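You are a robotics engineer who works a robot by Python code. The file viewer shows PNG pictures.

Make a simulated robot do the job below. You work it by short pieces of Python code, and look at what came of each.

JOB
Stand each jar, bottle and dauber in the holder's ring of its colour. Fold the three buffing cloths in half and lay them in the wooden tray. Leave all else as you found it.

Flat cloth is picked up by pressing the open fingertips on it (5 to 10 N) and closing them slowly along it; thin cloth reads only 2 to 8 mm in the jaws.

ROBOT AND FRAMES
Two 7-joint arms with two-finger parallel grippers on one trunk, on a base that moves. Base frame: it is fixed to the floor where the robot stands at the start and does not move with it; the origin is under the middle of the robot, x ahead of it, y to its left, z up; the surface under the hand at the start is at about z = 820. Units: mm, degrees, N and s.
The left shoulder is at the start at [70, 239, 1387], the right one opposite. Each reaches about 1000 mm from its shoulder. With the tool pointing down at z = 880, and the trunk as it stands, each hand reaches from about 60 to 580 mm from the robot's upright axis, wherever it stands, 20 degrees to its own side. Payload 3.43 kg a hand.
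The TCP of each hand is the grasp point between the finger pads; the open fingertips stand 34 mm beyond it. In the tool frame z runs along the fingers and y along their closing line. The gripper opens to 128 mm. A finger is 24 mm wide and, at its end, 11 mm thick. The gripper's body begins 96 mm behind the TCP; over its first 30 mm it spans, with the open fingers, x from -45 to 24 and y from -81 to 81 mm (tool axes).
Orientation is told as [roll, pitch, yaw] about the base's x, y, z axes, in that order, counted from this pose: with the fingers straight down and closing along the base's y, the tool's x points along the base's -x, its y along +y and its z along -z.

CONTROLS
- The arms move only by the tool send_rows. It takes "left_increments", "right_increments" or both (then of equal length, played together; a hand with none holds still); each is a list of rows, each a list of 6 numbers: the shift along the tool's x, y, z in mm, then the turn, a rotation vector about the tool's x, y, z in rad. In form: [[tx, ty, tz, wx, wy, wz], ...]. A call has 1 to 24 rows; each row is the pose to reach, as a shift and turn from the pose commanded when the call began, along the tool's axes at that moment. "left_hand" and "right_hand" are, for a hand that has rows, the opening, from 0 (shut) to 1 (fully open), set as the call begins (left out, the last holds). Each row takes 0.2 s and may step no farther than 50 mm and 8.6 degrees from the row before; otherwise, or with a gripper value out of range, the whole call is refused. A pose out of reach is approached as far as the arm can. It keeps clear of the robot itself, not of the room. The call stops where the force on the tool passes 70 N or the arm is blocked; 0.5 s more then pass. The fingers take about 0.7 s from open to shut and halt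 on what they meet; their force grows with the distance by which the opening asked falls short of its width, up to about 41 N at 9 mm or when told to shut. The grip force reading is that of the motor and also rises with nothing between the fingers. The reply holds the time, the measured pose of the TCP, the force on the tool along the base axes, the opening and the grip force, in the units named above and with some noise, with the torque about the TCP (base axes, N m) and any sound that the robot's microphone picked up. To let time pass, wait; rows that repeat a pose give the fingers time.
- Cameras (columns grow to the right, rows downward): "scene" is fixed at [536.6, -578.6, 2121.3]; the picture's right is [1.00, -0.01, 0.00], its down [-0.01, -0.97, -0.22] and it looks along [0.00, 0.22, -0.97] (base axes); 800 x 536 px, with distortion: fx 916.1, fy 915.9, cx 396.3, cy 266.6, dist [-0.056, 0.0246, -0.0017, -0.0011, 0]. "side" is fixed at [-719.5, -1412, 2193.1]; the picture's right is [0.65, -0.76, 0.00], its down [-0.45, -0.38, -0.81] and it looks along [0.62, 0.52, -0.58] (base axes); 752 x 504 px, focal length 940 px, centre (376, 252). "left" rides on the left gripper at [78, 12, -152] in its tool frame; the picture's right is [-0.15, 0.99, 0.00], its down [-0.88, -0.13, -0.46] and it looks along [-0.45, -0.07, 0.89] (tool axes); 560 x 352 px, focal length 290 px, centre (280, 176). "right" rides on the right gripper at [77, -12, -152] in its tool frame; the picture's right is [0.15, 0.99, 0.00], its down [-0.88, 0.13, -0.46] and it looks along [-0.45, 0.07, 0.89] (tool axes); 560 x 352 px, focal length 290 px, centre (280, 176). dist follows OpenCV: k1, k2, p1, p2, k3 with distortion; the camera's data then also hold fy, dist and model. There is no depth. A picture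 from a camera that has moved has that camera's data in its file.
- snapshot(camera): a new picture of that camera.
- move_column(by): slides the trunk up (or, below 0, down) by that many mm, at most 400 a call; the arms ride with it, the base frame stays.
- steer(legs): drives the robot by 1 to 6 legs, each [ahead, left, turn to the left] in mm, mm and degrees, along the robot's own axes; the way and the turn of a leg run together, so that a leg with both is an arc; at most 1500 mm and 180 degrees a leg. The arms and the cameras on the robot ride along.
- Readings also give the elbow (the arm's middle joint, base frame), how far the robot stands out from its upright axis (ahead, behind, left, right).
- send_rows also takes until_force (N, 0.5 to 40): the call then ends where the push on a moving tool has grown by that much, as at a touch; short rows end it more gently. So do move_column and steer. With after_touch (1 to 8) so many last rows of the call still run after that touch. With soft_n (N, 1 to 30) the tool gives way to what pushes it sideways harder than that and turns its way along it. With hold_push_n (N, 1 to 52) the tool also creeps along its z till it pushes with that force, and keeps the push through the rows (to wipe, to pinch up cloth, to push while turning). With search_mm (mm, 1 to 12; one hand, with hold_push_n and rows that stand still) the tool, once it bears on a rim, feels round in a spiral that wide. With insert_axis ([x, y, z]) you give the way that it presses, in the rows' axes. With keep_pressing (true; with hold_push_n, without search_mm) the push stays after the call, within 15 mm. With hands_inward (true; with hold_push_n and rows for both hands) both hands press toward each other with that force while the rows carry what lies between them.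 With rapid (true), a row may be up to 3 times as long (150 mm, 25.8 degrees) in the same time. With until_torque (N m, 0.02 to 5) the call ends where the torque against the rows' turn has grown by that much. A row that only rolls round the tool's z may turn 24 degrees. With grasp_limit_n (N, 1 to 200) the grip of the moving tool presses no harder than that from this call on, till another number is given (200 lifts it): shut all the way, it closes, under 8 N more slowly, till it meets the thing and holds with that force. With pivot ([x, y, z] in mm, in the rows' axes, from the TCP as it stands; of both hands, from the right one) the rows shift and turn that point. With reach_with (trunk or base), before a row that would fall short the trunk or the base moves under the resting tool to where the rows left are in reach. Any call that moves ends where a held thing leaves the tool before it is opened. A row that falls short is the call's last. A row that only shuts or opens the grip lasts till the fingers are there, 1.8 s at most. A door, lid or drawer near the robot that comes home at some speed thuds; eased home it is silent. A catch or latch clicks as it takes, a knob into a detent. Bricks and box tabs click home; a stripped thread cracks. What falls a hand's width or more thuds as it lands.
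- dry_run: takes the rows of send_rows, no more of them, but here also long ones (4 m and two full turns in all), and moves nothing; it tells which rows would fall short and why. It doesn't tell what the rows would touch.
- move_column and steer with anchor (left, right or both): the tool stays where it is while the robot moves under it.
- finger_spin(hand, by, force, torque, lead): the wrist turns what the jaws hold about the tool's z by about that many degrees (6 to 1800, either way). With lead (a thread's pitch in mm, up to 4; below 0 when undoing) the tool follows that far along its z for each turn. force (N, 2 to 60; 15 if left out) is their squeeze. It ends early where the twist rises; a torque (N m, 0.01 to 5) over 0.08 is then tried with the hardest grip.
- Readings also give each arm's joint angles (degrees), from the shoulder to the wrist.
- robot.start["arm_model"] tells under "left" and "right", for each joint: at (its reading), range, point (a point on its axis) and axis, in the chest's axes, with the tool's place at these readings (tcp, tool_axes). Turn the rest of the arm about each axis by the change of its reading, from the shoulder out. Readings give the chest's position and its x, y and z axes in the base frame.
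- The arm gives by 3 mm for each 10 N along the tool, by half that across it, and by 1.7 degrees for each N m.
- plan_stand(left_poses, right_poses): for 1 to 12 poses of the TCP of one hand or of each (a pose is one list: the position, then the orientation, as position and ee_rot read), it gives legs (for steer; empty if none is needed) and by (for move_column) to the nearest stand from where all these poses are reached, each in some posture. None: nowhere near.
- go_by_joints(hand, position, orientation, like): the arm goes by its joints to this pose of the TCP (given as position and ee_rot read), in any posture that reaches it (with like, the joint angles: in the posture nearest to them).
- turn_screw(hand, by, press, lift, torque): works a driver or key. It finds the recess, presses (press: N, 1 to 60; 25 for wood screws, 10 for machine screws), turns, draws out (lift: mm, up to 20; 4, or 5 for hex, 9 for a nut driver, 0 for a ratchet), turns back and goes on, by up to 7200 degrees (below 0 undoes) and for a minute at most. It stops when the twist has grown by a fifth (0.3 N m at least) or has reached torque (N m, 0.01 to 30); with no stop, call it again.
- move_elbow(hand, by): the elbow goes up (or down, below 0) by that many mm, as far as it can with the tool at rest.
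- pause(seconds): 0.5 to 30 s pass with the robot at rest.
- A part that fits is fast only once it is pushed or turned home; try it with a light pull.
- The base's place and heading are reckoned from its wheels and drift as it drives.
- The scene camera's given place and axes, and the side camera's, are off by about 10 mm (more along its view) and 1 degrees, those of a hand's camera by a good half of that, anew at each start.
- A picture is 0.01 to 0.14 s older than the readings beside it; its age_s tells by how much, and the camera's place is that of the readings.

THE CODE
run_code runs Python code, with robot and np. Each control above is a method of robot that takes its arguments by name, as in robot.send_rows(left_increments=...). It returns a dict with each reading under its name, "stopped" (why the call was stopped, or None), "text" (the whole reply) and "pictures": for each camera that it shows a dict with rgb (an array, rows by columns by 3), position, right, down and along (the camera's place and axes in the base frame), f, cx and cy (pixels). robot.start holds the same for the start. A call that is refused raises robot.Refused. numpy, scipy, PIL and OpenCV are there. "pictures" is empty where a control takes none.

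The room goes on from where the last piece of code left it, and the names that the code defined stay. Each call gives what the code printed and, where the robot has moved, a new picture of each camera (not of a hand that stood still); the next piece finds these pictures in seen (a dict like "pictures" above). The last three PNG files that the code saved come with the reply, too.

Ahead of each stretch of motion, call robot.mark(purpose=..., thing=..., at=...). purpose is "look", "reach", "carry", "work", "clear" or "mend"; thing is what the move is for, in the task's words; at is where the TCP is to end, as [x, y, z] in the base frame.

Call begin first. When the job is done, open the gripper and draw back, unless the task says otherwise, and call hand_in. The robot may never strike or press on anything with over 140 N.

Request:
begin()

```text
The code runs in /workdir/runs/start0.
t: 0.0
left_position: [598.0, -73.9, 1054.2]
left_ee_rot: [0.1, 0.1, 0.1]
left_force: [0.0, 0.0, 0.0]
left_moment: [0.0, 0.0, 0.0]
left_grip_width: 128.0
left_grip_force: 0.0
left_joint angles: [91.3, 4.2, -106.9, 83.7, -86.9, 73.4, -101.0]
left_elbow: [500.0, 239.0, 1387.0]
right_position: [371.9, -486.7, 1006.7]
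right_ee_rot: [0.0, 0.0, 0.0]
right_force: [0.0, 0.0, 0.0]
right_moment: [0.0, 0.0, 0.0]
right_grip_width: 128.0
right_grip_force: 0.0
right_joint angles: [-4.1, 85.0, -17.7, 126.6, -107.6, 75.7, -140.6]
right_elbow: [98.0, -665.0, 1338.0]
trunk travel left (down, up): [-867.0, 73.0]
robot x, y, heading: [0.6, -0.7, 0.2]
stands out: [640.0, 300.0, 310.0, 750.0]
chest position: [4.7, -3.1, 1386.5]
chest axes: [[1.0, 0.0, -0.0034], [0.0, 1.0, 0.0022], [0.0034, -0.0022, 1.0]]
at 0 s; pictures: scene, right, left, side
```

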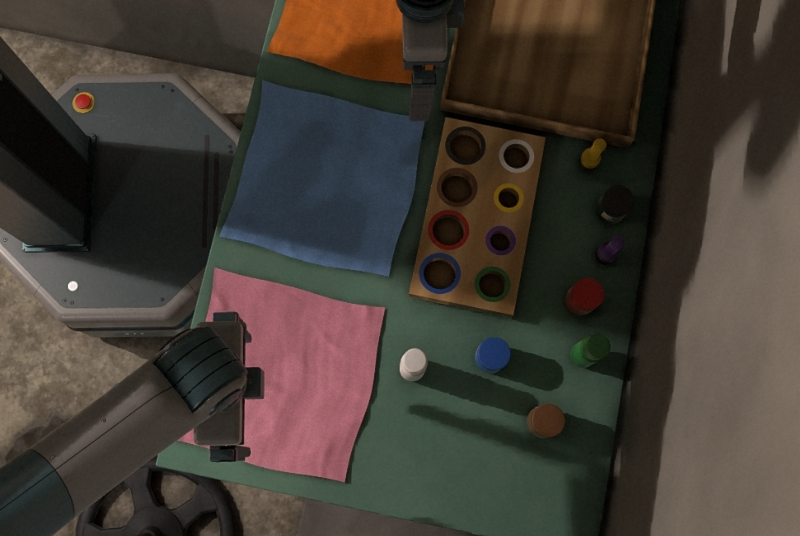

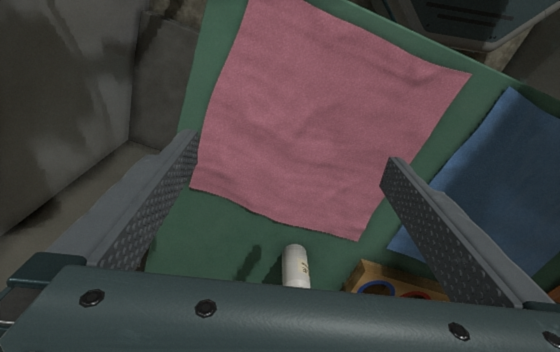

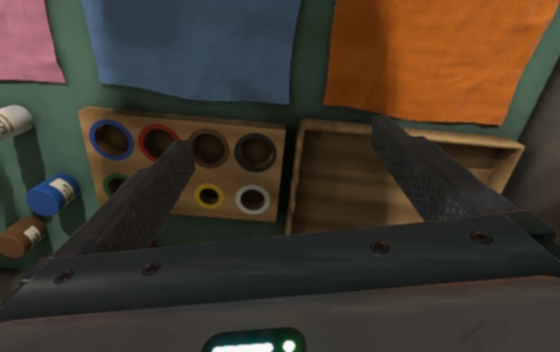

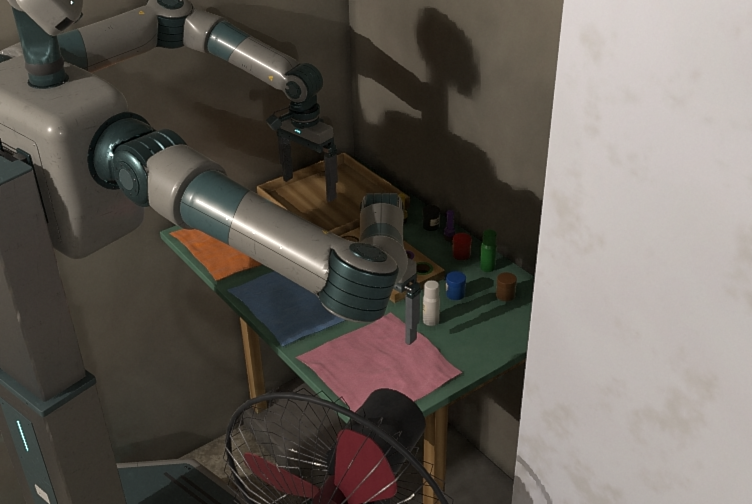

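```python
import numpy as np, cv2, json
from PIL import Image
S=robot.start
print(S.keys())
for k,v in S.items():
    if k=='pictures':
        for c,p in v.items():
            print(c,{kk:(vv if kk!='rgb' else vv.shape) for kk,vv in p.items()})
    elif k!='text': print(k,v)
P=S['pictures']
def save(rgb,name,box=None,s=1,g=1.0):
    a=rgb
    if box: a=a[box[1]:box[3],box[0]:box[2]]
    a=cv2.resize(a,None,fx=s,fy=s,interpolation=cv2.INTER_CUBIC)
    if g!=1: a=(255*(a/255.)**g).astype(np.uint8)
    Image.fromarray(a).save(name)
save(P['scene']['rgb'],'a.png',(380,90,680,460),3.5,0.7)
save(P['side']['rgb'],'b.png',(330,150,560,370),5,0.7)
save(P['left']['rgb'],'c.png',None,2.5,0.7)
import os;print(os.listdir('.'))
```

```text
dict_keys(['stopped', 'text', 't', 'left_position', 'left_ee_rot', 'left_force', 'left_moment', 'left_grip_width', 'left_grip_force', 'left_joint angles', 'left_elbow', 'right_position', 'right_ee_rot', 'right_force', 'right_moment', 'right_grip_width', 'right_grip_force', 'right_joint angles', 'right_elbow', 'trunk travel left (down, up)', 'robot x, y, heading', 'stands out', 'chest position', 'chest axes', 'pictures', 'arm_model'])
stopped None
t 0.0
left_position [598.0, -73.9, 1054.2]
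left_ee_rot [0.1, 0.1, 0.1]
left_force [0.0, 0.0, 0.0]
left_moment [0.0, 0.0, 0.0]
left_grip_width 128.0
left_grip_force 0.0
left_joint angles [91.3, 4.2, -106.9, 83.7, -86.9, 73.4, -101.0]
left_elbow [500.0, 239.0, 1387.0]
right_position [371.9, -486.7, 1006.7]
right_ee_rot [0.0, 0.0, 0.0]
right_force [0.0, 0.0, 0.0]
right_moment [0.0, 0.0, 0.0]
right_grip_width 128.0
right_grip_force 0.0
right_joint angles [-4.1, 85.0, -17.7, 126.6, -107.6, 75.7, -140.6]
right_elbow [98.0, -665.0, 1338.0]
trunk travel left (down, up) [-867.0, 73.0]
robot x, y, heading [0.6, -0.7, 0.2]
stands out [640.0, 300.0, 310.0, 750.0]
chest position [4.7, -3.1, 1386.5]
chest axes [[1.0, 0.0, -0.0034], [0.0, 1.0, 0.0022], [0.0034, -0.0022, 1.0]]
scene {'position': array([ 536.6, -578.6, 2121.3]), 'right': array([ 0.9999, -0.011 ,  0.    ]), 'down': array([-0.0107, -0.9748, -0.2226]), 'along': array([ 0.0024,  0.2226, -0.9749]), 'f': 916.1, 'cx': 396.3, 'cy': 266.6, 'fy': 915.9, 'dist': array([-0.056 ,  0.0246, -0.0017, -0.0011,  0.    ]), 'model': 'radial', 'age_s': 0.041, 'rgb': (536, 800, 3)}
right {'position': array([ 295.3, -497.4, 1158.9]), 'right': array([-0.1477,  0.989 ,  0.0011]), 'down': array([0.8811, 0.1311, 0.4543]), 'along': array([ 0.4492,  0.0681, -0.8909]), 'f': 290.2, 'cx': 280.0, 'cy': 176.0, 'age_s': 0.031, 'rgb': (352, 560, 3)}
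left {'position': array([ 521.3,  -63. , 1206.4]), 'right': array([0.1449, 0.9895, 0.002 ]), 'down': array([ 0.8819, -0.1301,  0.4533]), 'along': array([ 0.4488, -0.0639, -0.8913]), 'f': 290.2, 'cx': 280.0, 'cy': 176.0, 'age_s': 0.031, 'rgb': (352, 560, 3)}
side {'position': array([ -719.5, -1412. ,  2193.1]), 'right': array([ 0.6469, -0.7626,  0.    ]), 'down': array([-0.4461, -0.3784, -0.8111]), 'along': array([ 0.6186,  0.5247, -0.5849]), 'f': 940.5, 'cx': 376.0, 'cy': 252.0, 'age_s': 0.035, 'rgb': (504, 752, 3)}
arm_model {'left': {'at': [91.25, 4.16, -106.86, 83.7, -86.93, 73.44, -101.03], 'range': [[-66.0, 170.0], [-23.0, 147.0], [-147.0, 147.0], [2.0, 144.0], [-164.0, 164.0], [-115.0, 115.0], [-172.0, 172.0]], 'point': [[65.3, 166.4, 0.2], [65.3, 242.5, 0.0], [193.4, 251.9, 3.3], [494.9, 242.5, 1.5], [547.0, 146.9, -27.0], [589.5, -68.6, -91.5], [589.8, -68.8, -146.5]], 'axis': [[0.0, -1.0, 0.0022], [-0.0253, 0.0022, 0.9997], [-0.997, -0.0727, -0.0251], [0.0032, 0.2872, -0.9579], [-0.1857, 0.9414, 0.2816], [0.9814, 0.1922, 0.0049], [-0.0055, 0.0026, 1.0]], 'slides': [False, False, False, False, False, False, False], 'tcp': [590.8, -69.2, -327.5], 'tool_axes': [[-1.0, -0.0009, -0.0055], [-0.0009, 1.0, -0.0026], [0.0055, -0.0026, -1.0]]}, 'right': {'at': [-4.05, 85.01, -17.74, 126.58, -107.63, 75.73, -140.62], 'range': [[-66.0, 170.0], [-23.0, 147.0], [-147.0, 147.0], [2.0, 144.0], [-164.0, 164.0], [-115.0, 115.0], [-172.0, 172.0]], 'point': [[65.3, -160.2, 0.9], [65.3, -236.4, 1.1], [64.5, -364.4, -9.8], [93.1, -662.4, -47.1], [191.8, -621.8, -82.8], [363.5, -481.2, -138.7], [363.9, -481.4, -193.7]], 'axis': [[0.0, -1.0, 0.0022], [-0.9977, 0.0002, 0.0673], [-0.0059, -0.9964, -0.0846], [0.3679, -0.0808, 0.9263], [0.7502, 0.6144, -0.2444], [-0.635, 0.7725, -0.0073],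 [0.0063, -0.0043, -1.0]], 'slides': [False, False, False, False, False, False, False], 'tcp': [365.0, -482.2, -374.7], 'tool_axes': [[-1.0, -0.0008, -0.0063], [-0.0007, 1.0, -0.0043], [0.0063, -0.0043, -1.0]]}}
['now.json', '.link', '.new', 'a.png', '.mark', 'c.png', '.shown', 'printed.txt', 'pics', 'b.png']
at 0 s; pictures: a.png, b.png, c.png
```

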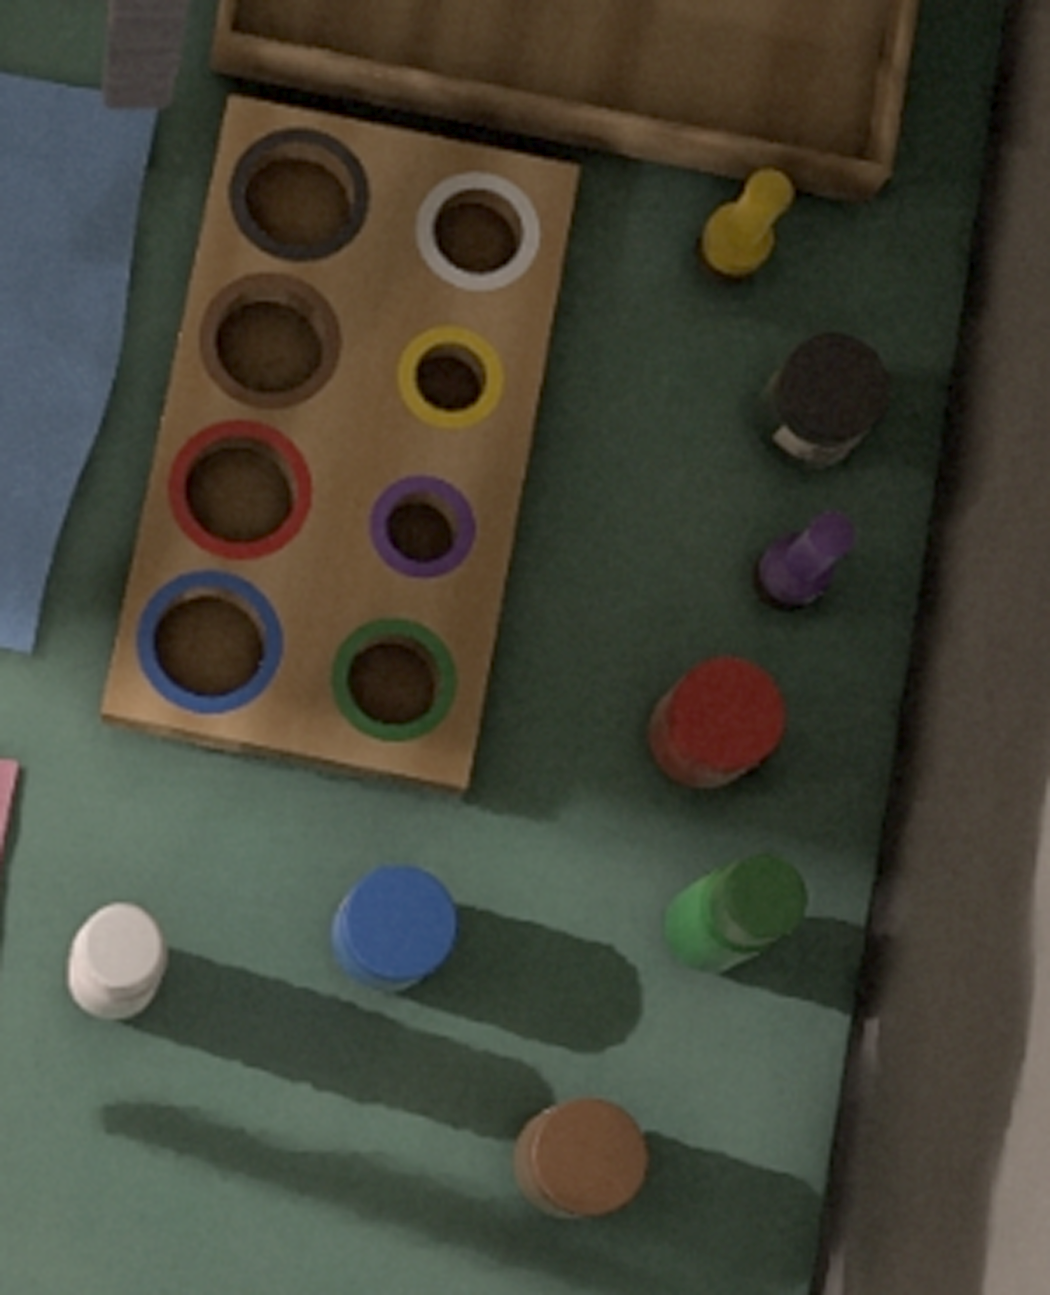

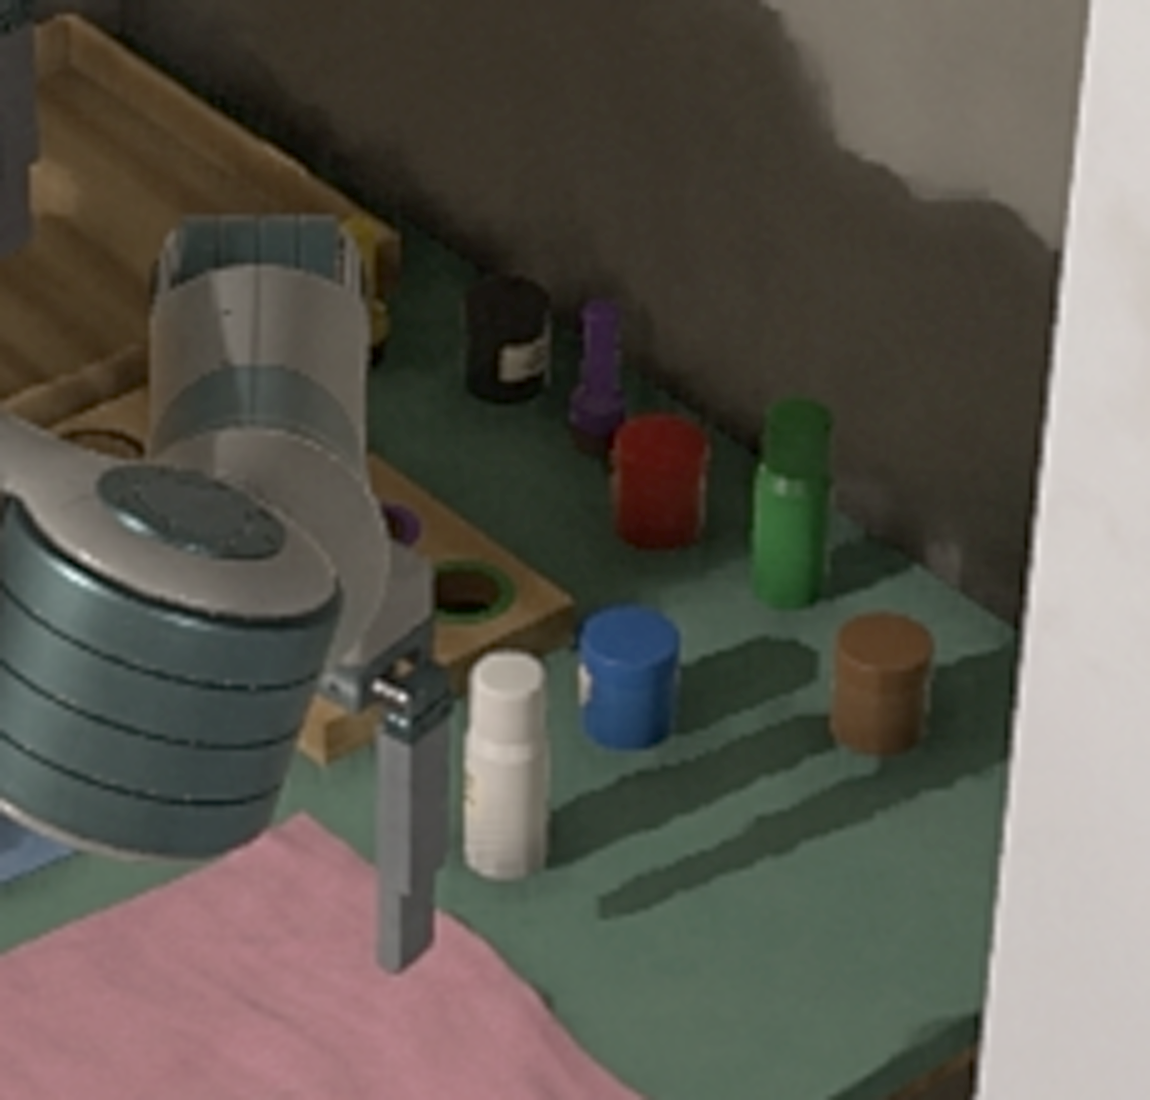

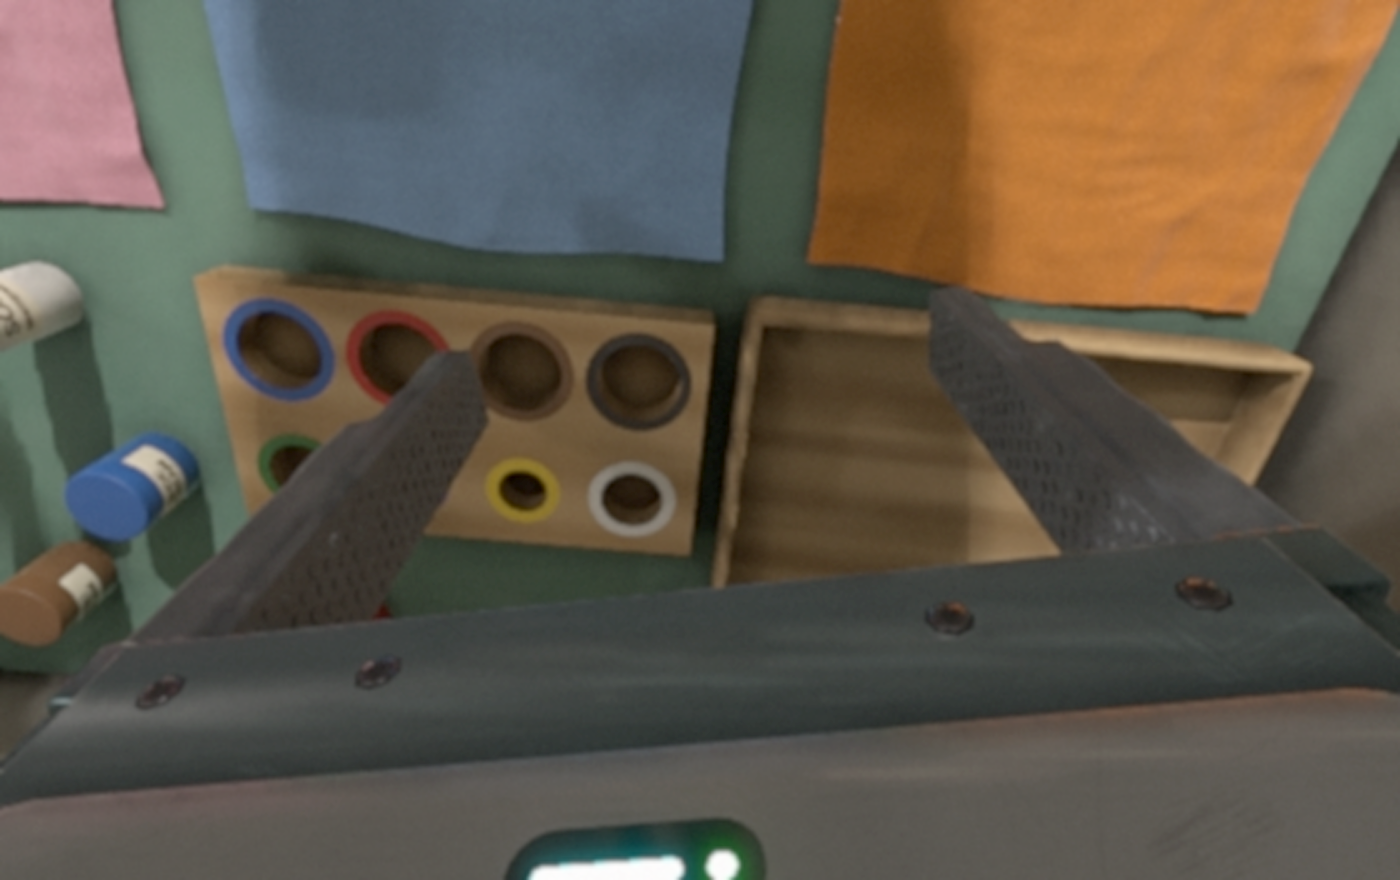

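```python
from scipy.spatial.transform import Rotation as Rot
from scipy.optimize import least_squares
import copy, time
def snap(cam,n=1):
    ims=[]
    for i in range(n):
        r=robot.snapshot(camera=cam)
        p=r['pictures'][cam] if 'pictures' in r else r
        ims.append(p['rgb'].astype(np.float32))
    p=dict(p); p['rgb']=np.clip(np.mean(ims,0)+0.5,0,255).astype(np.uint8); p['f32']=np.mean(ims,0)
    return p
r=robot.snapshot(camera='scene'); print(r.keys(), r.get('t'))
A0={c:snap(c,6) for c in ['scene','side','left','right']}
def camR(p): return np.array([p['right'],p['down'],p['along']],float)
def K(p): return np.array([[p['f'],0,p['cx']],[0,p.get('fy',p['f']),p['cy']],[0,0,1.]])
def proj(p,X):
    X=np.atleast_2d(np.array(X,float)); c=(X-p['position'])@camR(p).T
    x=c[:,0]/c[:,2]; y=c[:,1]/c[:,2]
    if 'dist' in p:
        k1,k2,p1,p2,k3=p['dist']; r2=x*x+y*y; d=1+k1*r2+k2*r2**2+k3*r2**3
        x,y=x*d+2*p1*x*y+p2*(r2+2*x*x), y*d+p1*(r2+2*y*y)+2*p2*x*y
    return np.c_[p['f']*x+p['cx'],p.get('fy',p['f'])*y+p['cy']]
def ray(p,uv):
    uv=np.atleast_2d(np.array(uv,float))
    n=cv2.undistortPoints(uv.reshape(-1,1,2),K(p),np.array(p.get('dist',np.zeros(5)),float)).reshape(-1,2)
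    d=np.c_[n,np.ones(len(n))]@np.linalg.inv(camR(p)).T
    return d/np.linalg.norm(d,axis=1)[:,None]
def back(p,uv,z):
    d=ray(p,uv); t=(z-p['position'][2])/d[:,2]
    return p['position']+d*t[:,None]
def tri(obs):
    A=np.zeros((3,3));b=np.zeros(3)
    for p,uv in obs:
        d=ray(p,uv)[0]; M=np.eye(3)-np.outer(d,d); A+=M; b+=M@p['position']
    X=np.linalg.solve(A,b)
    return X,[np.round(proj(p,X)[0]-uv,1) for p,uv in obs]
def view(p,name,box=None,s=3,g=0.7,step=20,pts=None):
    rgb=p['rgb'] if isinstance(p,dict) else p
    if box is None: box=(0,0,rgb.shape[1],rgb.shape[0])
    a=rgb[box[1]:box[3],box[0]:box[2]]
    a=cv2.resize(a,None,fx=s,fy=s,interpolation=cv2.INTER_CUBIC)
    a=np.ascontiguousarray((255*(a/255.)**g).astype(np.uint8))
    tf=lambda u,v:((u-box[0]+0.5)*s-0.5,(v-box[1]+0.5)*s-0.5)
    if step:
        for u in range((box[0]+step-1)//step*step,box[2],step):
            x=int(round(tf(u,0)[0])); cv2.line(a,(x,0),(x,8),(255,255,0),1); cv2.putText(a,str(u),(x-12,20),0,0.38,(255,255,0),1)
            for v in range((box[1]+step-1)//step*step,box[3],step):
                y=int(round(tf(0,v)[1])); a[max(y-1,0):y+1,max(x-1,0):x+1]=(255,255,0)
        for v in range((box[1]+step-1)//step*step,box[3],step):
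            y=int(round(tf(0,v)[1])); cv2.line(a,(0,y),(8,y),(255,255,0),1); cv2.putText(a,str(v),(10,y+4),0,0.38,(255,255,0),1)
    if pts is not None:
        for u,v in pts:
            x,y=tf(u,v)
            if abs(x)<1e4 and abs(y)<1e4: cv2.circle(a,(int(round(x)),int(round(y))),1,(0,255,255),-1)
    Image.fromarray(a).save(name)
view(A0['scene'],'a.png',None,2,0.7,40)
view(A0['side'],'b.png',(140,100,560,440),3.3,0.7,20)
view(A0['right'],'c.png',None,2.6,0.7,20)
```

```text
dict_keys(['stopped', 'text', 'taken', 'pictures']) None
at 0 s; pictures: a.png, b.png, c.png
```

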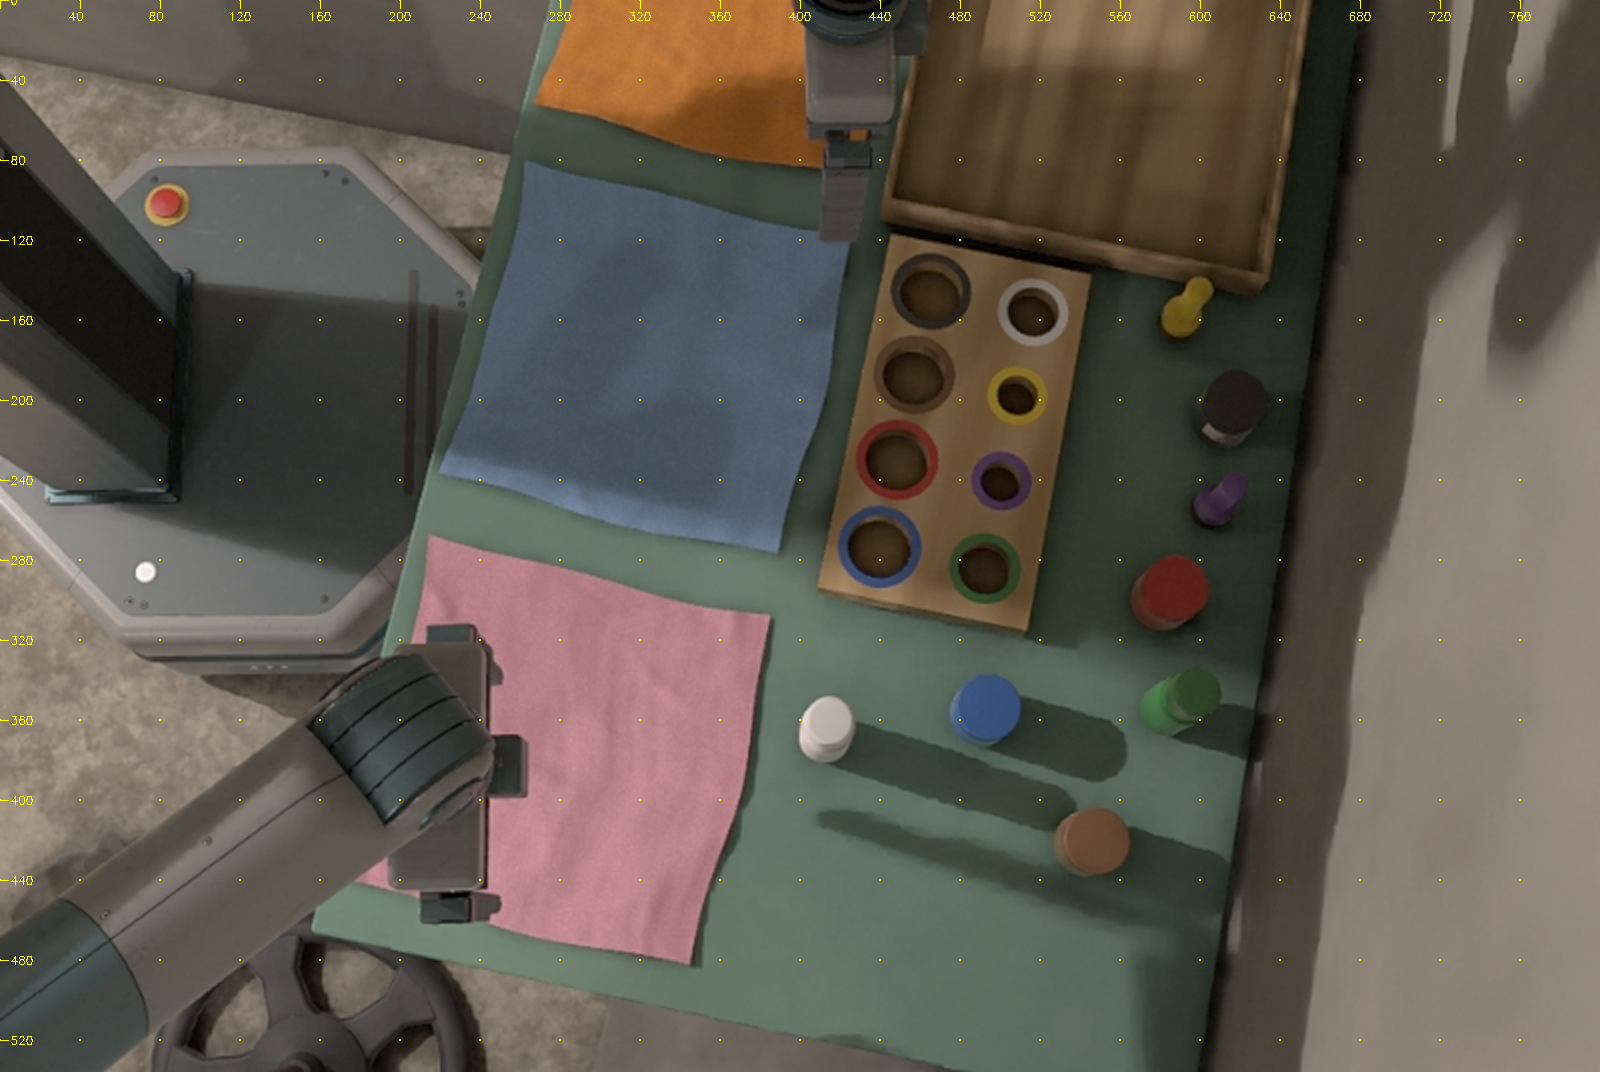

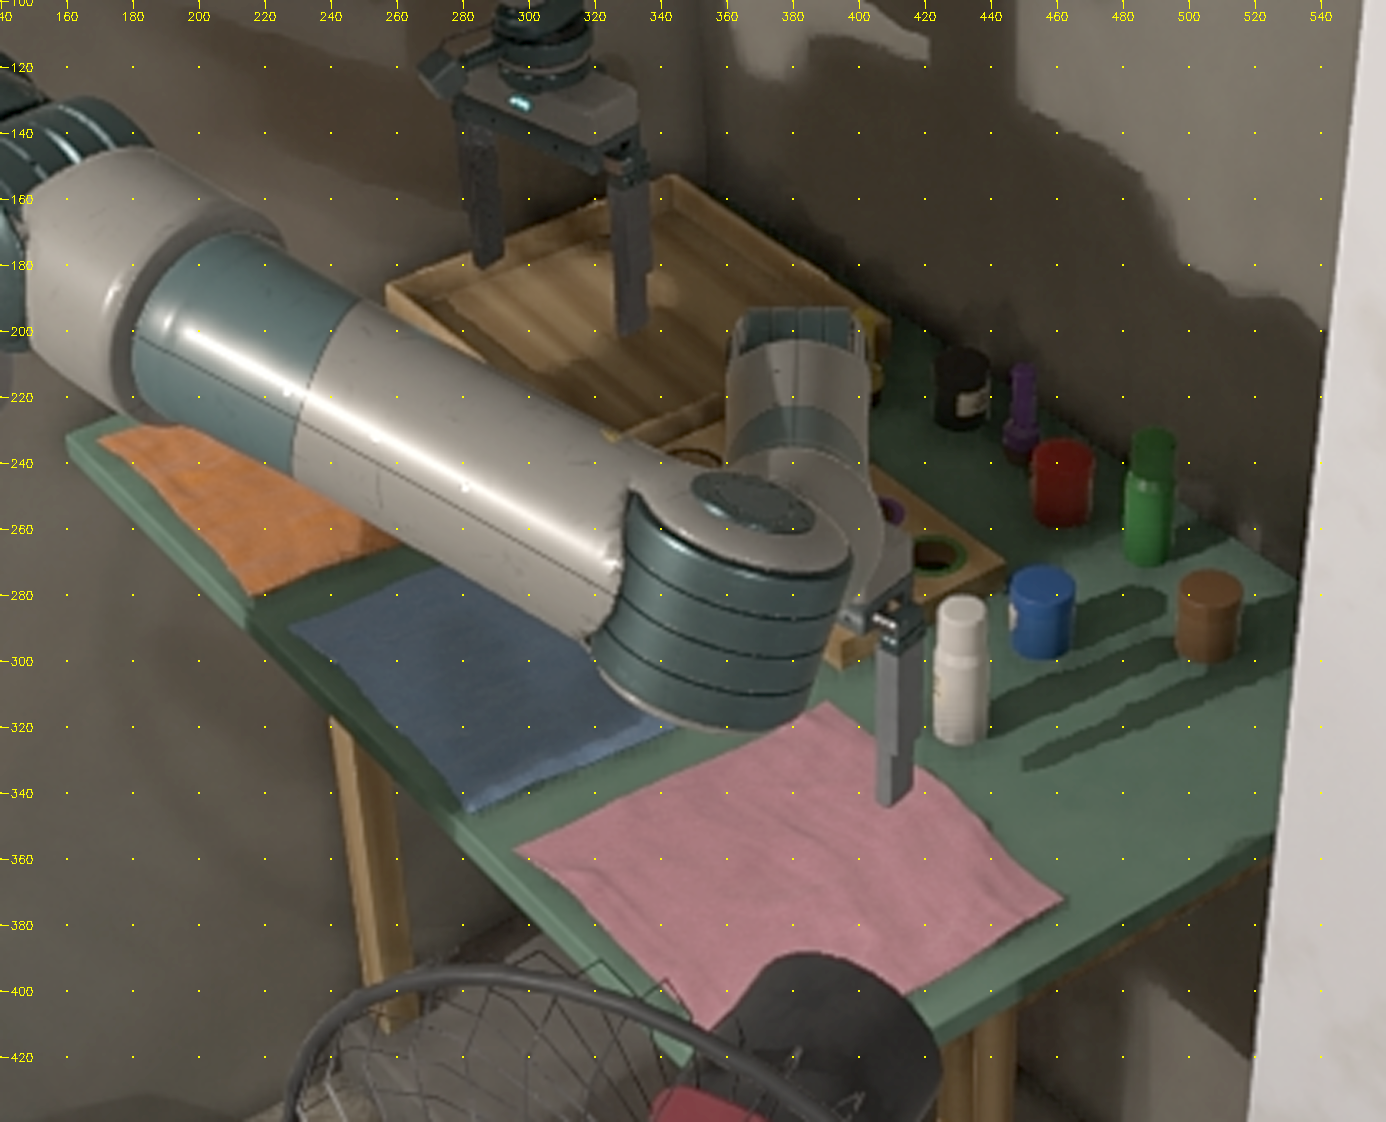

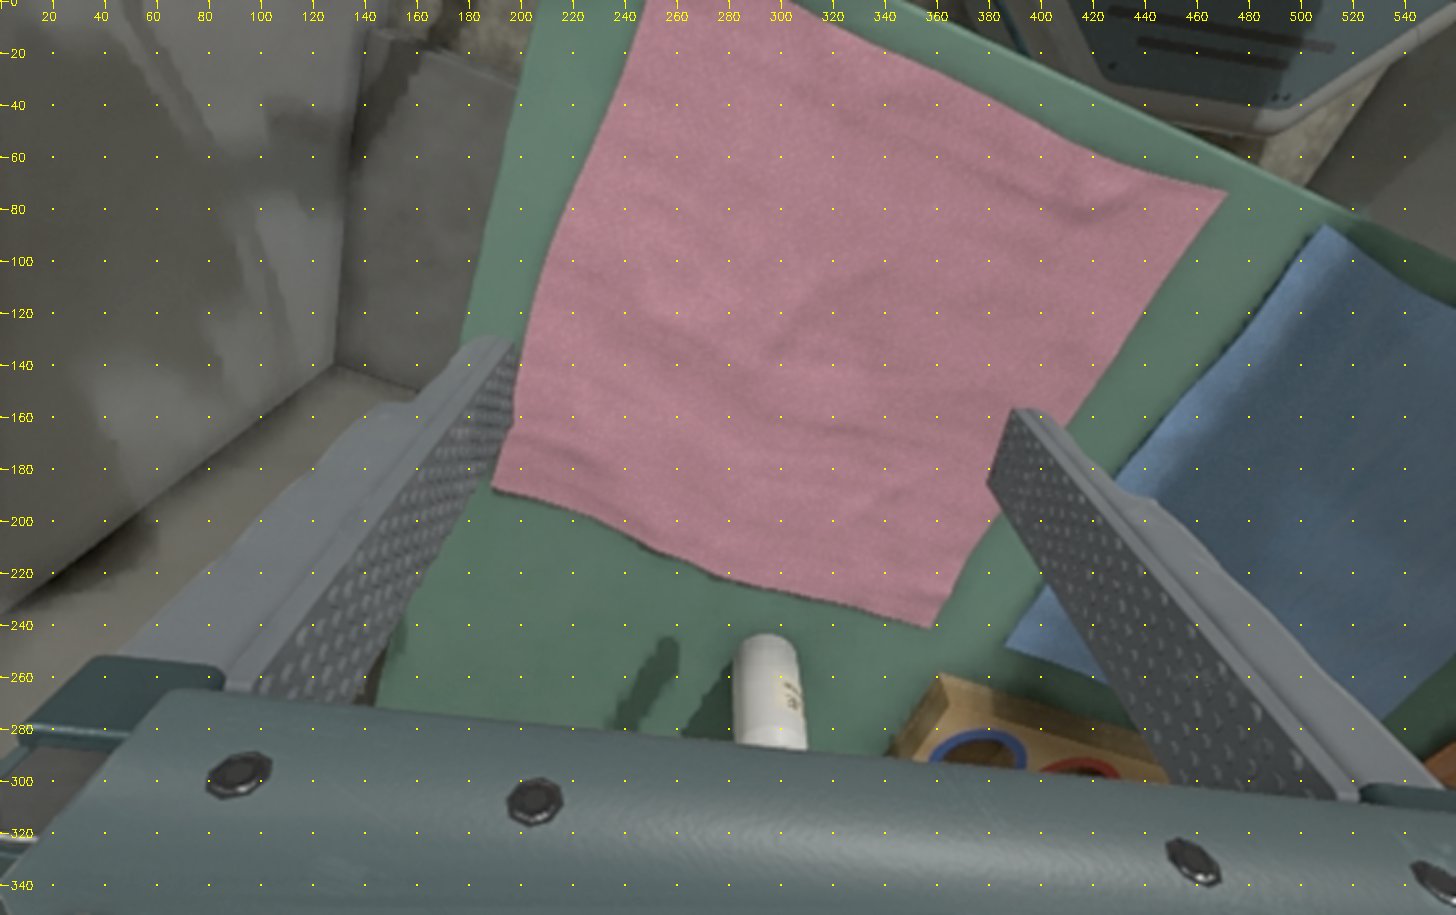

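```python
def tiles(lst,name,half=12,s=10,g=0.7,cols=6):
    T=[]
    for lab,p,uv in lst:
        rgb=p['rgb']; u,v=uv
        M=np.array([[s,0,half*s-u*s],[0,s,half*s-v*s]],float)
        a=cv2.warpAffine(rgb,M,(2*half*s,2*half*s),flags=cv2.INTER_CUBIC)
        a=np.ascontiguousarray((255*(a/255.)**g).astype(np.uint8))
        c=half*s
        for k in range(-half+2,half,2):
            for (x,y) in [(c+k*s,c),(c,c+k*s)]: a[y:y+1,x:x+1]=(255,255,0)
        cv2.circle(a,(c,c),2,(0,255,255),1)
        cv2.putText(a,f"{lab} {u:.1f},{v:.1f}",(3,14),0,0.45,(255,255,255),1)
        a[0,:]=0;a[:,0]=0
        T.append(a)
    while len(T)%cols: T.append(np.zeros_like(T[0]))
    Image.fromarray(np.vstack([np.hstack(T[i:i+cols]) for i in range(0,len(T),cols)])).save(name)
obs0={
'PA':{'scene':(214.5,267.5),'side':(295.5,357),'right':(472,73.5)},
'PB':{'scene':(385,307.5),'side':(390,312.5),'right':(357.5,241),'left':(65.5,83.3)},
'PC':{'scene':(345.5,482),'side':(461.5,372.5),'right':(189,187.5)},
'BA':{'scene':(220,236),'side':(282,346),'right':(510,86)},
'BB':{'scene':(389.5,276),'right':(386,248),'left':(101,83.5)},
'BD':{'scene':(262.5,80),'side':(227.5,290)},
'OA':{'scene':(267.5,52),'side':(216,280)},
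'H1':{'scene':(409,294.5),'left':(77.5,110.5),'right':(360,274)},
'H2':{'scene':(445.5,117.5),'left':(285.5,128.5)},
'H3':{'scene':(545.5,137),'left':(276,221.5)},
'H4':{'scene':(513.5,314.5),'side':(444,270)},
}
tiles([(k+' '+c,A0[c],uv) for k,o in obs0.items() for c,uv in o.items()],'a.png')
view(A0['left'],'b.png',None,2.6,0.7,20)
for k,o in obs0.items():
    X,e=tri([(A0[c],uv) for c,uv in o.items()]); print(k,X.round(1),e)
```

```text
PA [ 298.1 -303.3  853.1] [array([11.5, 10.6]), array([-7.8, -4.4]), array([ 1.5, -9.8])]
PB [ 543.1 -350.3  830.5] [array([14.1,  4.4]), array([-10.9,   1.3]), array([-1.4, -3. ]), array([-10.8,   1.8])]
PC [ 483.9 -595.   842.6] [array([12.2,  5.6]), array([-11.,  -1.]), array([-9.6, -3.7])]
BA [ 304.2 -257.9  853.3] [array([11.1, 11. ]), array([-7.3, -4.1]), array([ 3.4, -8.8])]
BB [ 543.7 -298.6  831.7] [array([9.6, 0.4]), array([ 5.1, -4.9]), array([-7.4, -4. ])]
BD [355.3 -24.3 857.8] [array([ 7.3, 13.1]), array([-8.5, -4. ])]
OA [361.5  20.  861.1] [array([ 6.8, 12.4]), array([-7.9, -3.9])]
H1 [ 571.3 -331.4  854.3] [array([10.,  1.]), array([-10.2,  -0.7]), array([ 7.8, -7.7])]
H2 [617.9 -73.8 885.8] [array([ 3.4, -2.3]), array([-3.2, -4.2])]
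H3 [ 758.3 -103.1  873.3] [array([ 0.3, -0.3]), array([-0.3, -0.3])]
H4 [ 710.8 -381.2  877.4] [array([ 7.9, 12.1]), array([-8.4, -1.3])]
at 0 s; pictures: a.png, b.png
```

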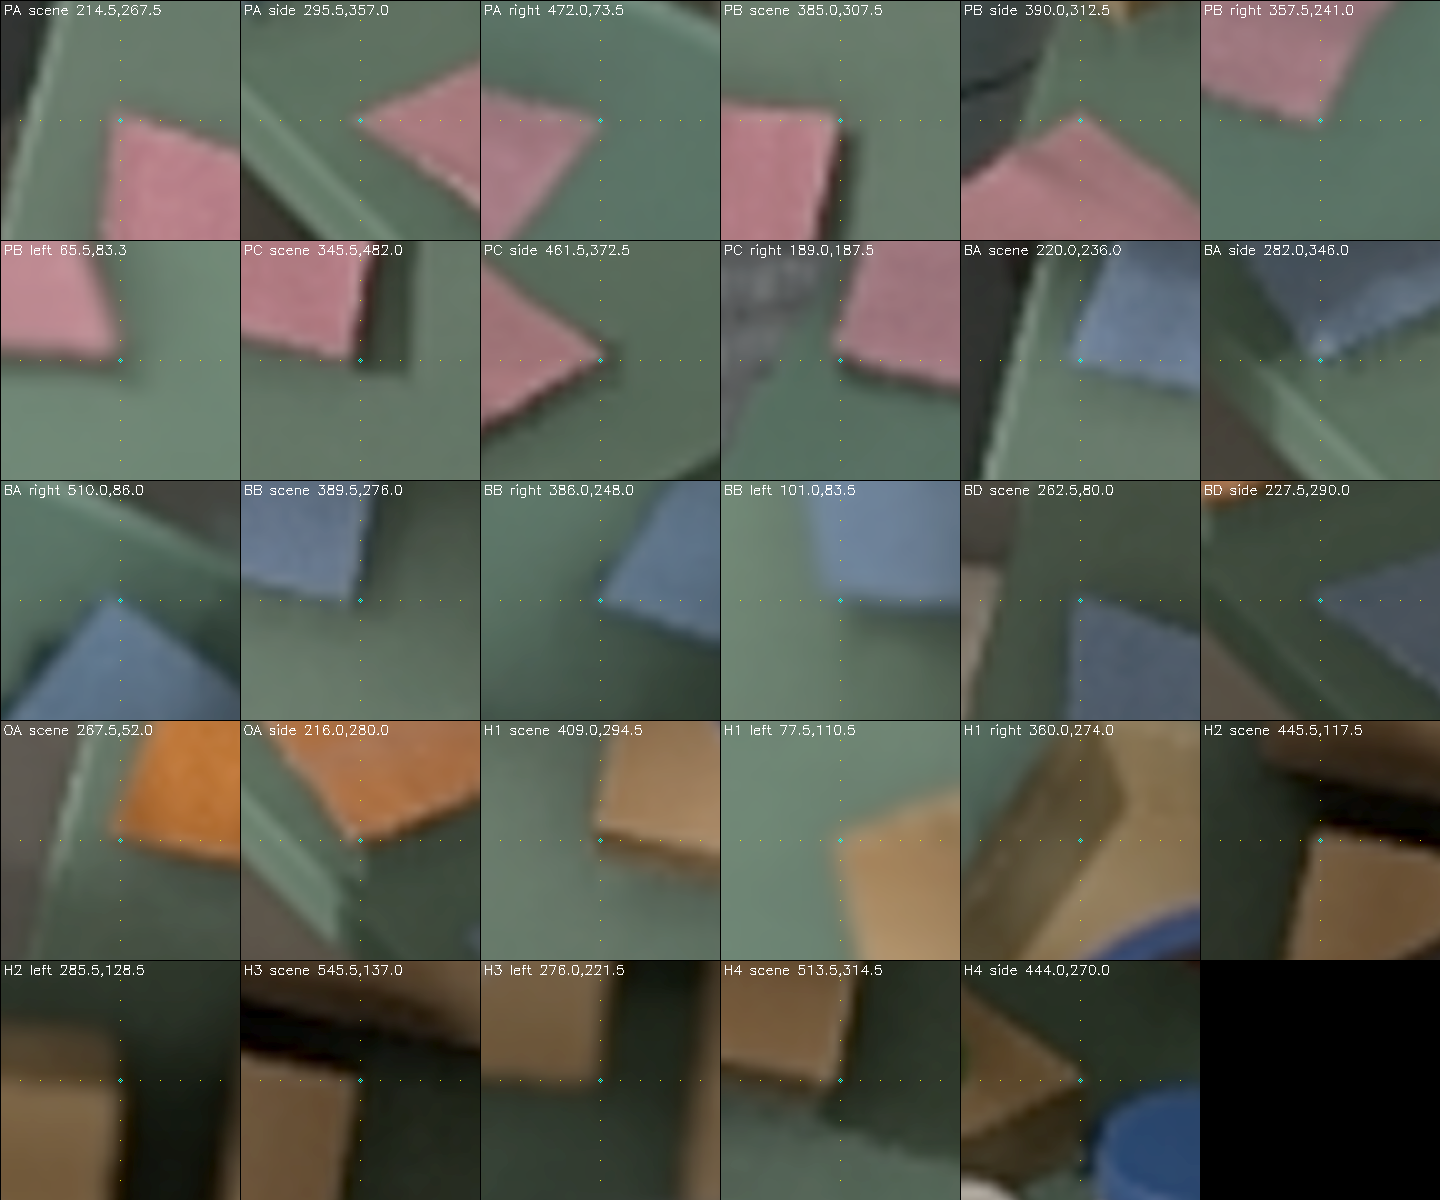

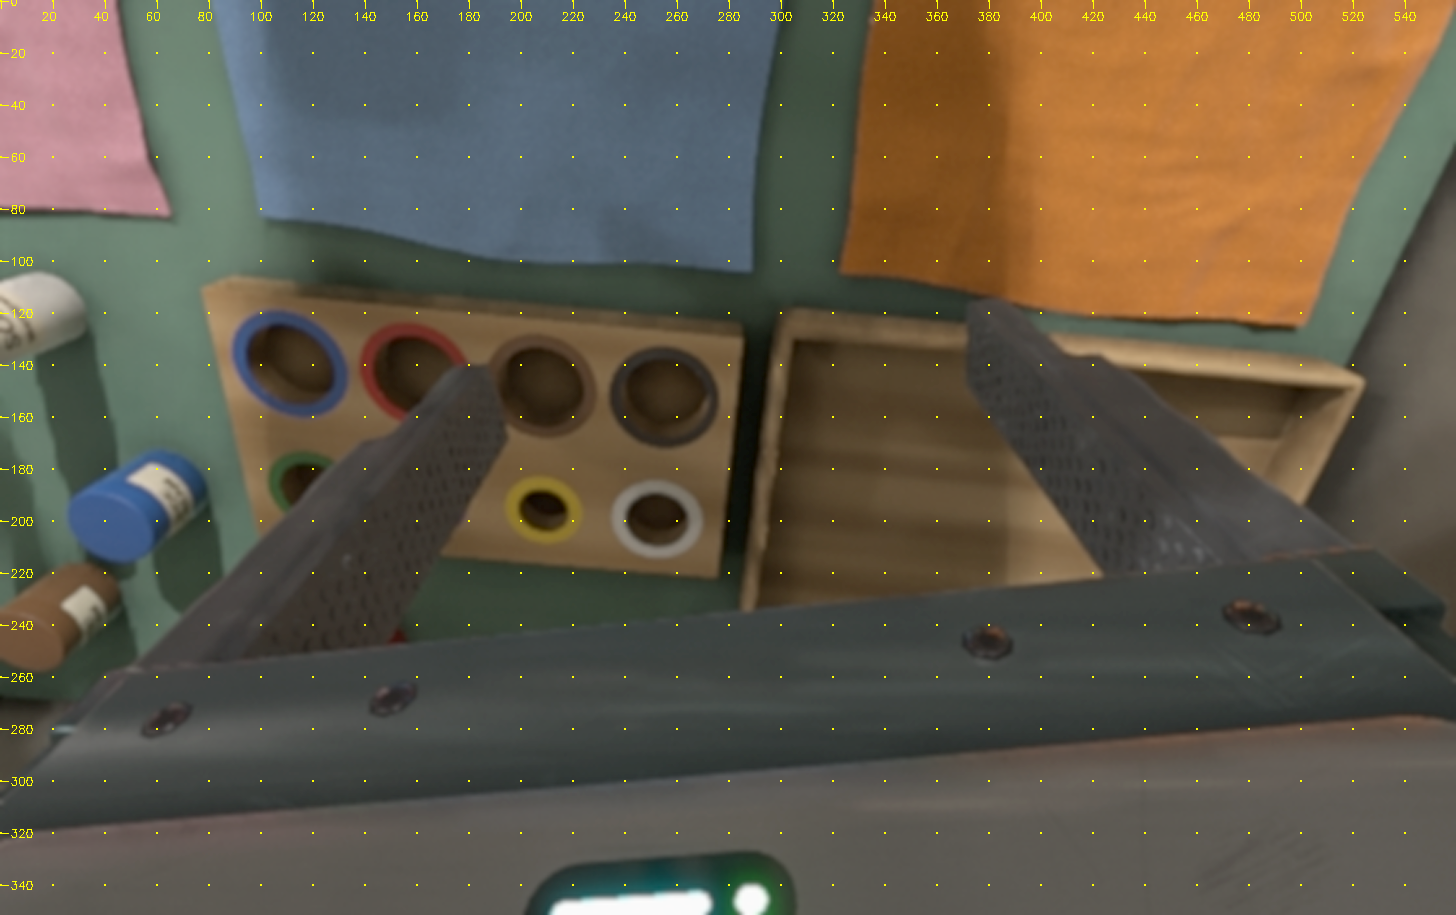

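```python
R0=np.diag([-1.,1,-1])
def Rof(rpy): return Rot.from_euler('xyz',rpy,degrees=True).as_matrix()@R0
def rpyof(R): return Rot.from_matrix(R@R0.T).as_euler('xyz',degrees=True)
def pose(r,h): return np.array(r[h+'_position'],float),Rof(r[h+'_ee_rot'])
for h in ['left','right']:
    t,R=pose(S,h)
    pts=np.array([[x,y,34] for y in (-75,-64,64,75) for x in (-12,12)])
    W=t+pts@R.T
    print(h,'cam in tool',(R.T@(A0[h]['position']-t)).round(1))
    for c in [h,'scene','side']: print(c,[(tuple(a[:2]),tuple(b.round(1))) for a,b in zip(pts.tolist(),proj(A0[c],W).tolist() and proj(A0[c],W))])
def multi(lst,name,s=8,g=0.6,step=10):
    ims=[]
    for p,box in lst:
        view(p,'/tmp/t.png',box,s,g,step); ims.append(np.array(Image.open('/tmp/t.png')))
    H=max(i.shape[0] for i in ims)
    Image.fromarray(np.hstack([np.pad(i,((0,H-i.shape[0]),(0,4),(0,0))) for i in ims])).save(name)
multi([(A0['left'],(160,125,210,185)),(A0['left'],(360,100,410,160)),(A0['right'],(165,115,215,175)),(A0['right'],(370,145,420,205))],'a.png')
multi([(A0['scene'],(400,70,450,130)),(A0['scene'],(210,300,260,360)),(A0['scene'],(205,420,255,480))],'b.png',9)
multi([(A0['side'],(270,150,310,200)),(A0['side'],(310,170,350,220)),(A0['side'],(390,310,430,360))],'c.png',11)
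```

```text
left cam in tool [  76.9   11.3 -152. ]
left [((-12, -75), (np.float64(180.6), np.float64(182.8))), ((12, -75), (np.float64(170.1), np.float64(152.6))), ((-12, -64), (np.float64(195.2), np.float64(180.9))), ((12, -64), (np.float64(185.5), np.float64(150.4))), ((-12, 64), (np.float64(373.4), np.float64(157.0))), ((12, 64), (np.float64(373.3), np.float64(123.9))), ((-12, 75), (np.float64(389.4), np.float64(154.9))), ((12, 75), (np.float64(390.2), np.float64(121.5)))]
scene [((-12, -75), (np.float64(450.1), np.float64(130.0))), ((12, -75), (np.float64(431.3), np.float64(130.2))), ((-12, -64), (np.float64(449.8), np.float64(121.9))), ((12, -64), (np.float64(431.1), np.float64(122.1))), ((-12, 64), (np.float64(447.2), np.float64(30.5))), ((12, 64), (np.float64(428.9), np.float64(30.7))), ((-12, 75), (np.float64(447.0), np.float64(22.9))), ((12, 75), (np.float64(428.8), np.float64(23.1)))]
side [((-12, -75), (np.float64(331.3), np.float64(200.2))), ((12, -75), (np.float64(324.2), np.float64(204.5))), ((-12, -64), (np.float64(327.8), np.float64(198.5))), ((12, -64), (np.float64(320.7), np.float64(202.8))), ((-12, 64), (np.float64(288.3), np.float64(179.8))), ((12, 64), (np.float64(281.1), np.float64(183.8))), ((-12, 75), (np.float64(285.0), np.float64(178.2))), ((12, 75), (np.float64(277.8), np.float64(182.2)))]
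right cam in tool [  76.6  -10.7 -152.2]
right [((-12, -75), (np.float64(169.2), np.float64(154.4))), ((12, -75), (np.float64(168.3), np.float64(121.0))), ((-12, -64), (np.float64(185.2), np.float64(156.6))), ((12, -64), (np.float64(185.2), np.float64(123.4))), ((-12, 64), (np.float64(363.4), np.float64(180.5))), ((12, 64), (np.float64(373.1), np.float64(150.1))), ((-12, 75), (np.float64(378.0), np.float64(182.5))), ((12, 75), (np.float64(388.4), np.float64(152.2)))]
scene [((-12, -75), (np.float64(272.0), np.float64(462.1))), ((12, -75), (np.float64(252.6), np.float64(462.3))), ((-12, -64), (np.float64(272.2), np.float64(453.1))), ((12, -64), (np.float64(252.8), np.float64(453.2))), ((-12, 64), (np.float64(273.9), np.float64(350.0))), ((12, 64), (np.float64(254.9), np.float64(350.2))), ((-12, 75), (np.float64(274.0), np.float64(341.4))), ((12, 75), (np.float64(255.1), np.float64(341.6)))]
side [((-12, -75), (np.float64(409.4), np.float64(341.8))), ((12, -75), (np.float64(401.6), np.float64(348.0))), ((-12, -64), (np.float64(405.0), np.float64(339.4))), ((12, -64), (np.float64(397.3), np.float64(345.6))), ((-12, 64), (np.float64(356.0), np.float64(312.5))), ((12, 64), (np.float64(348.2), np.float64(318.3))), ((-12, 75), (np.float64(352.0), np.float64(310.3))), ((12, 75), (np.float64(344.1), np.float64(316.1)))]
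at 0 s; pictures: b.png, t.png, c.png
```

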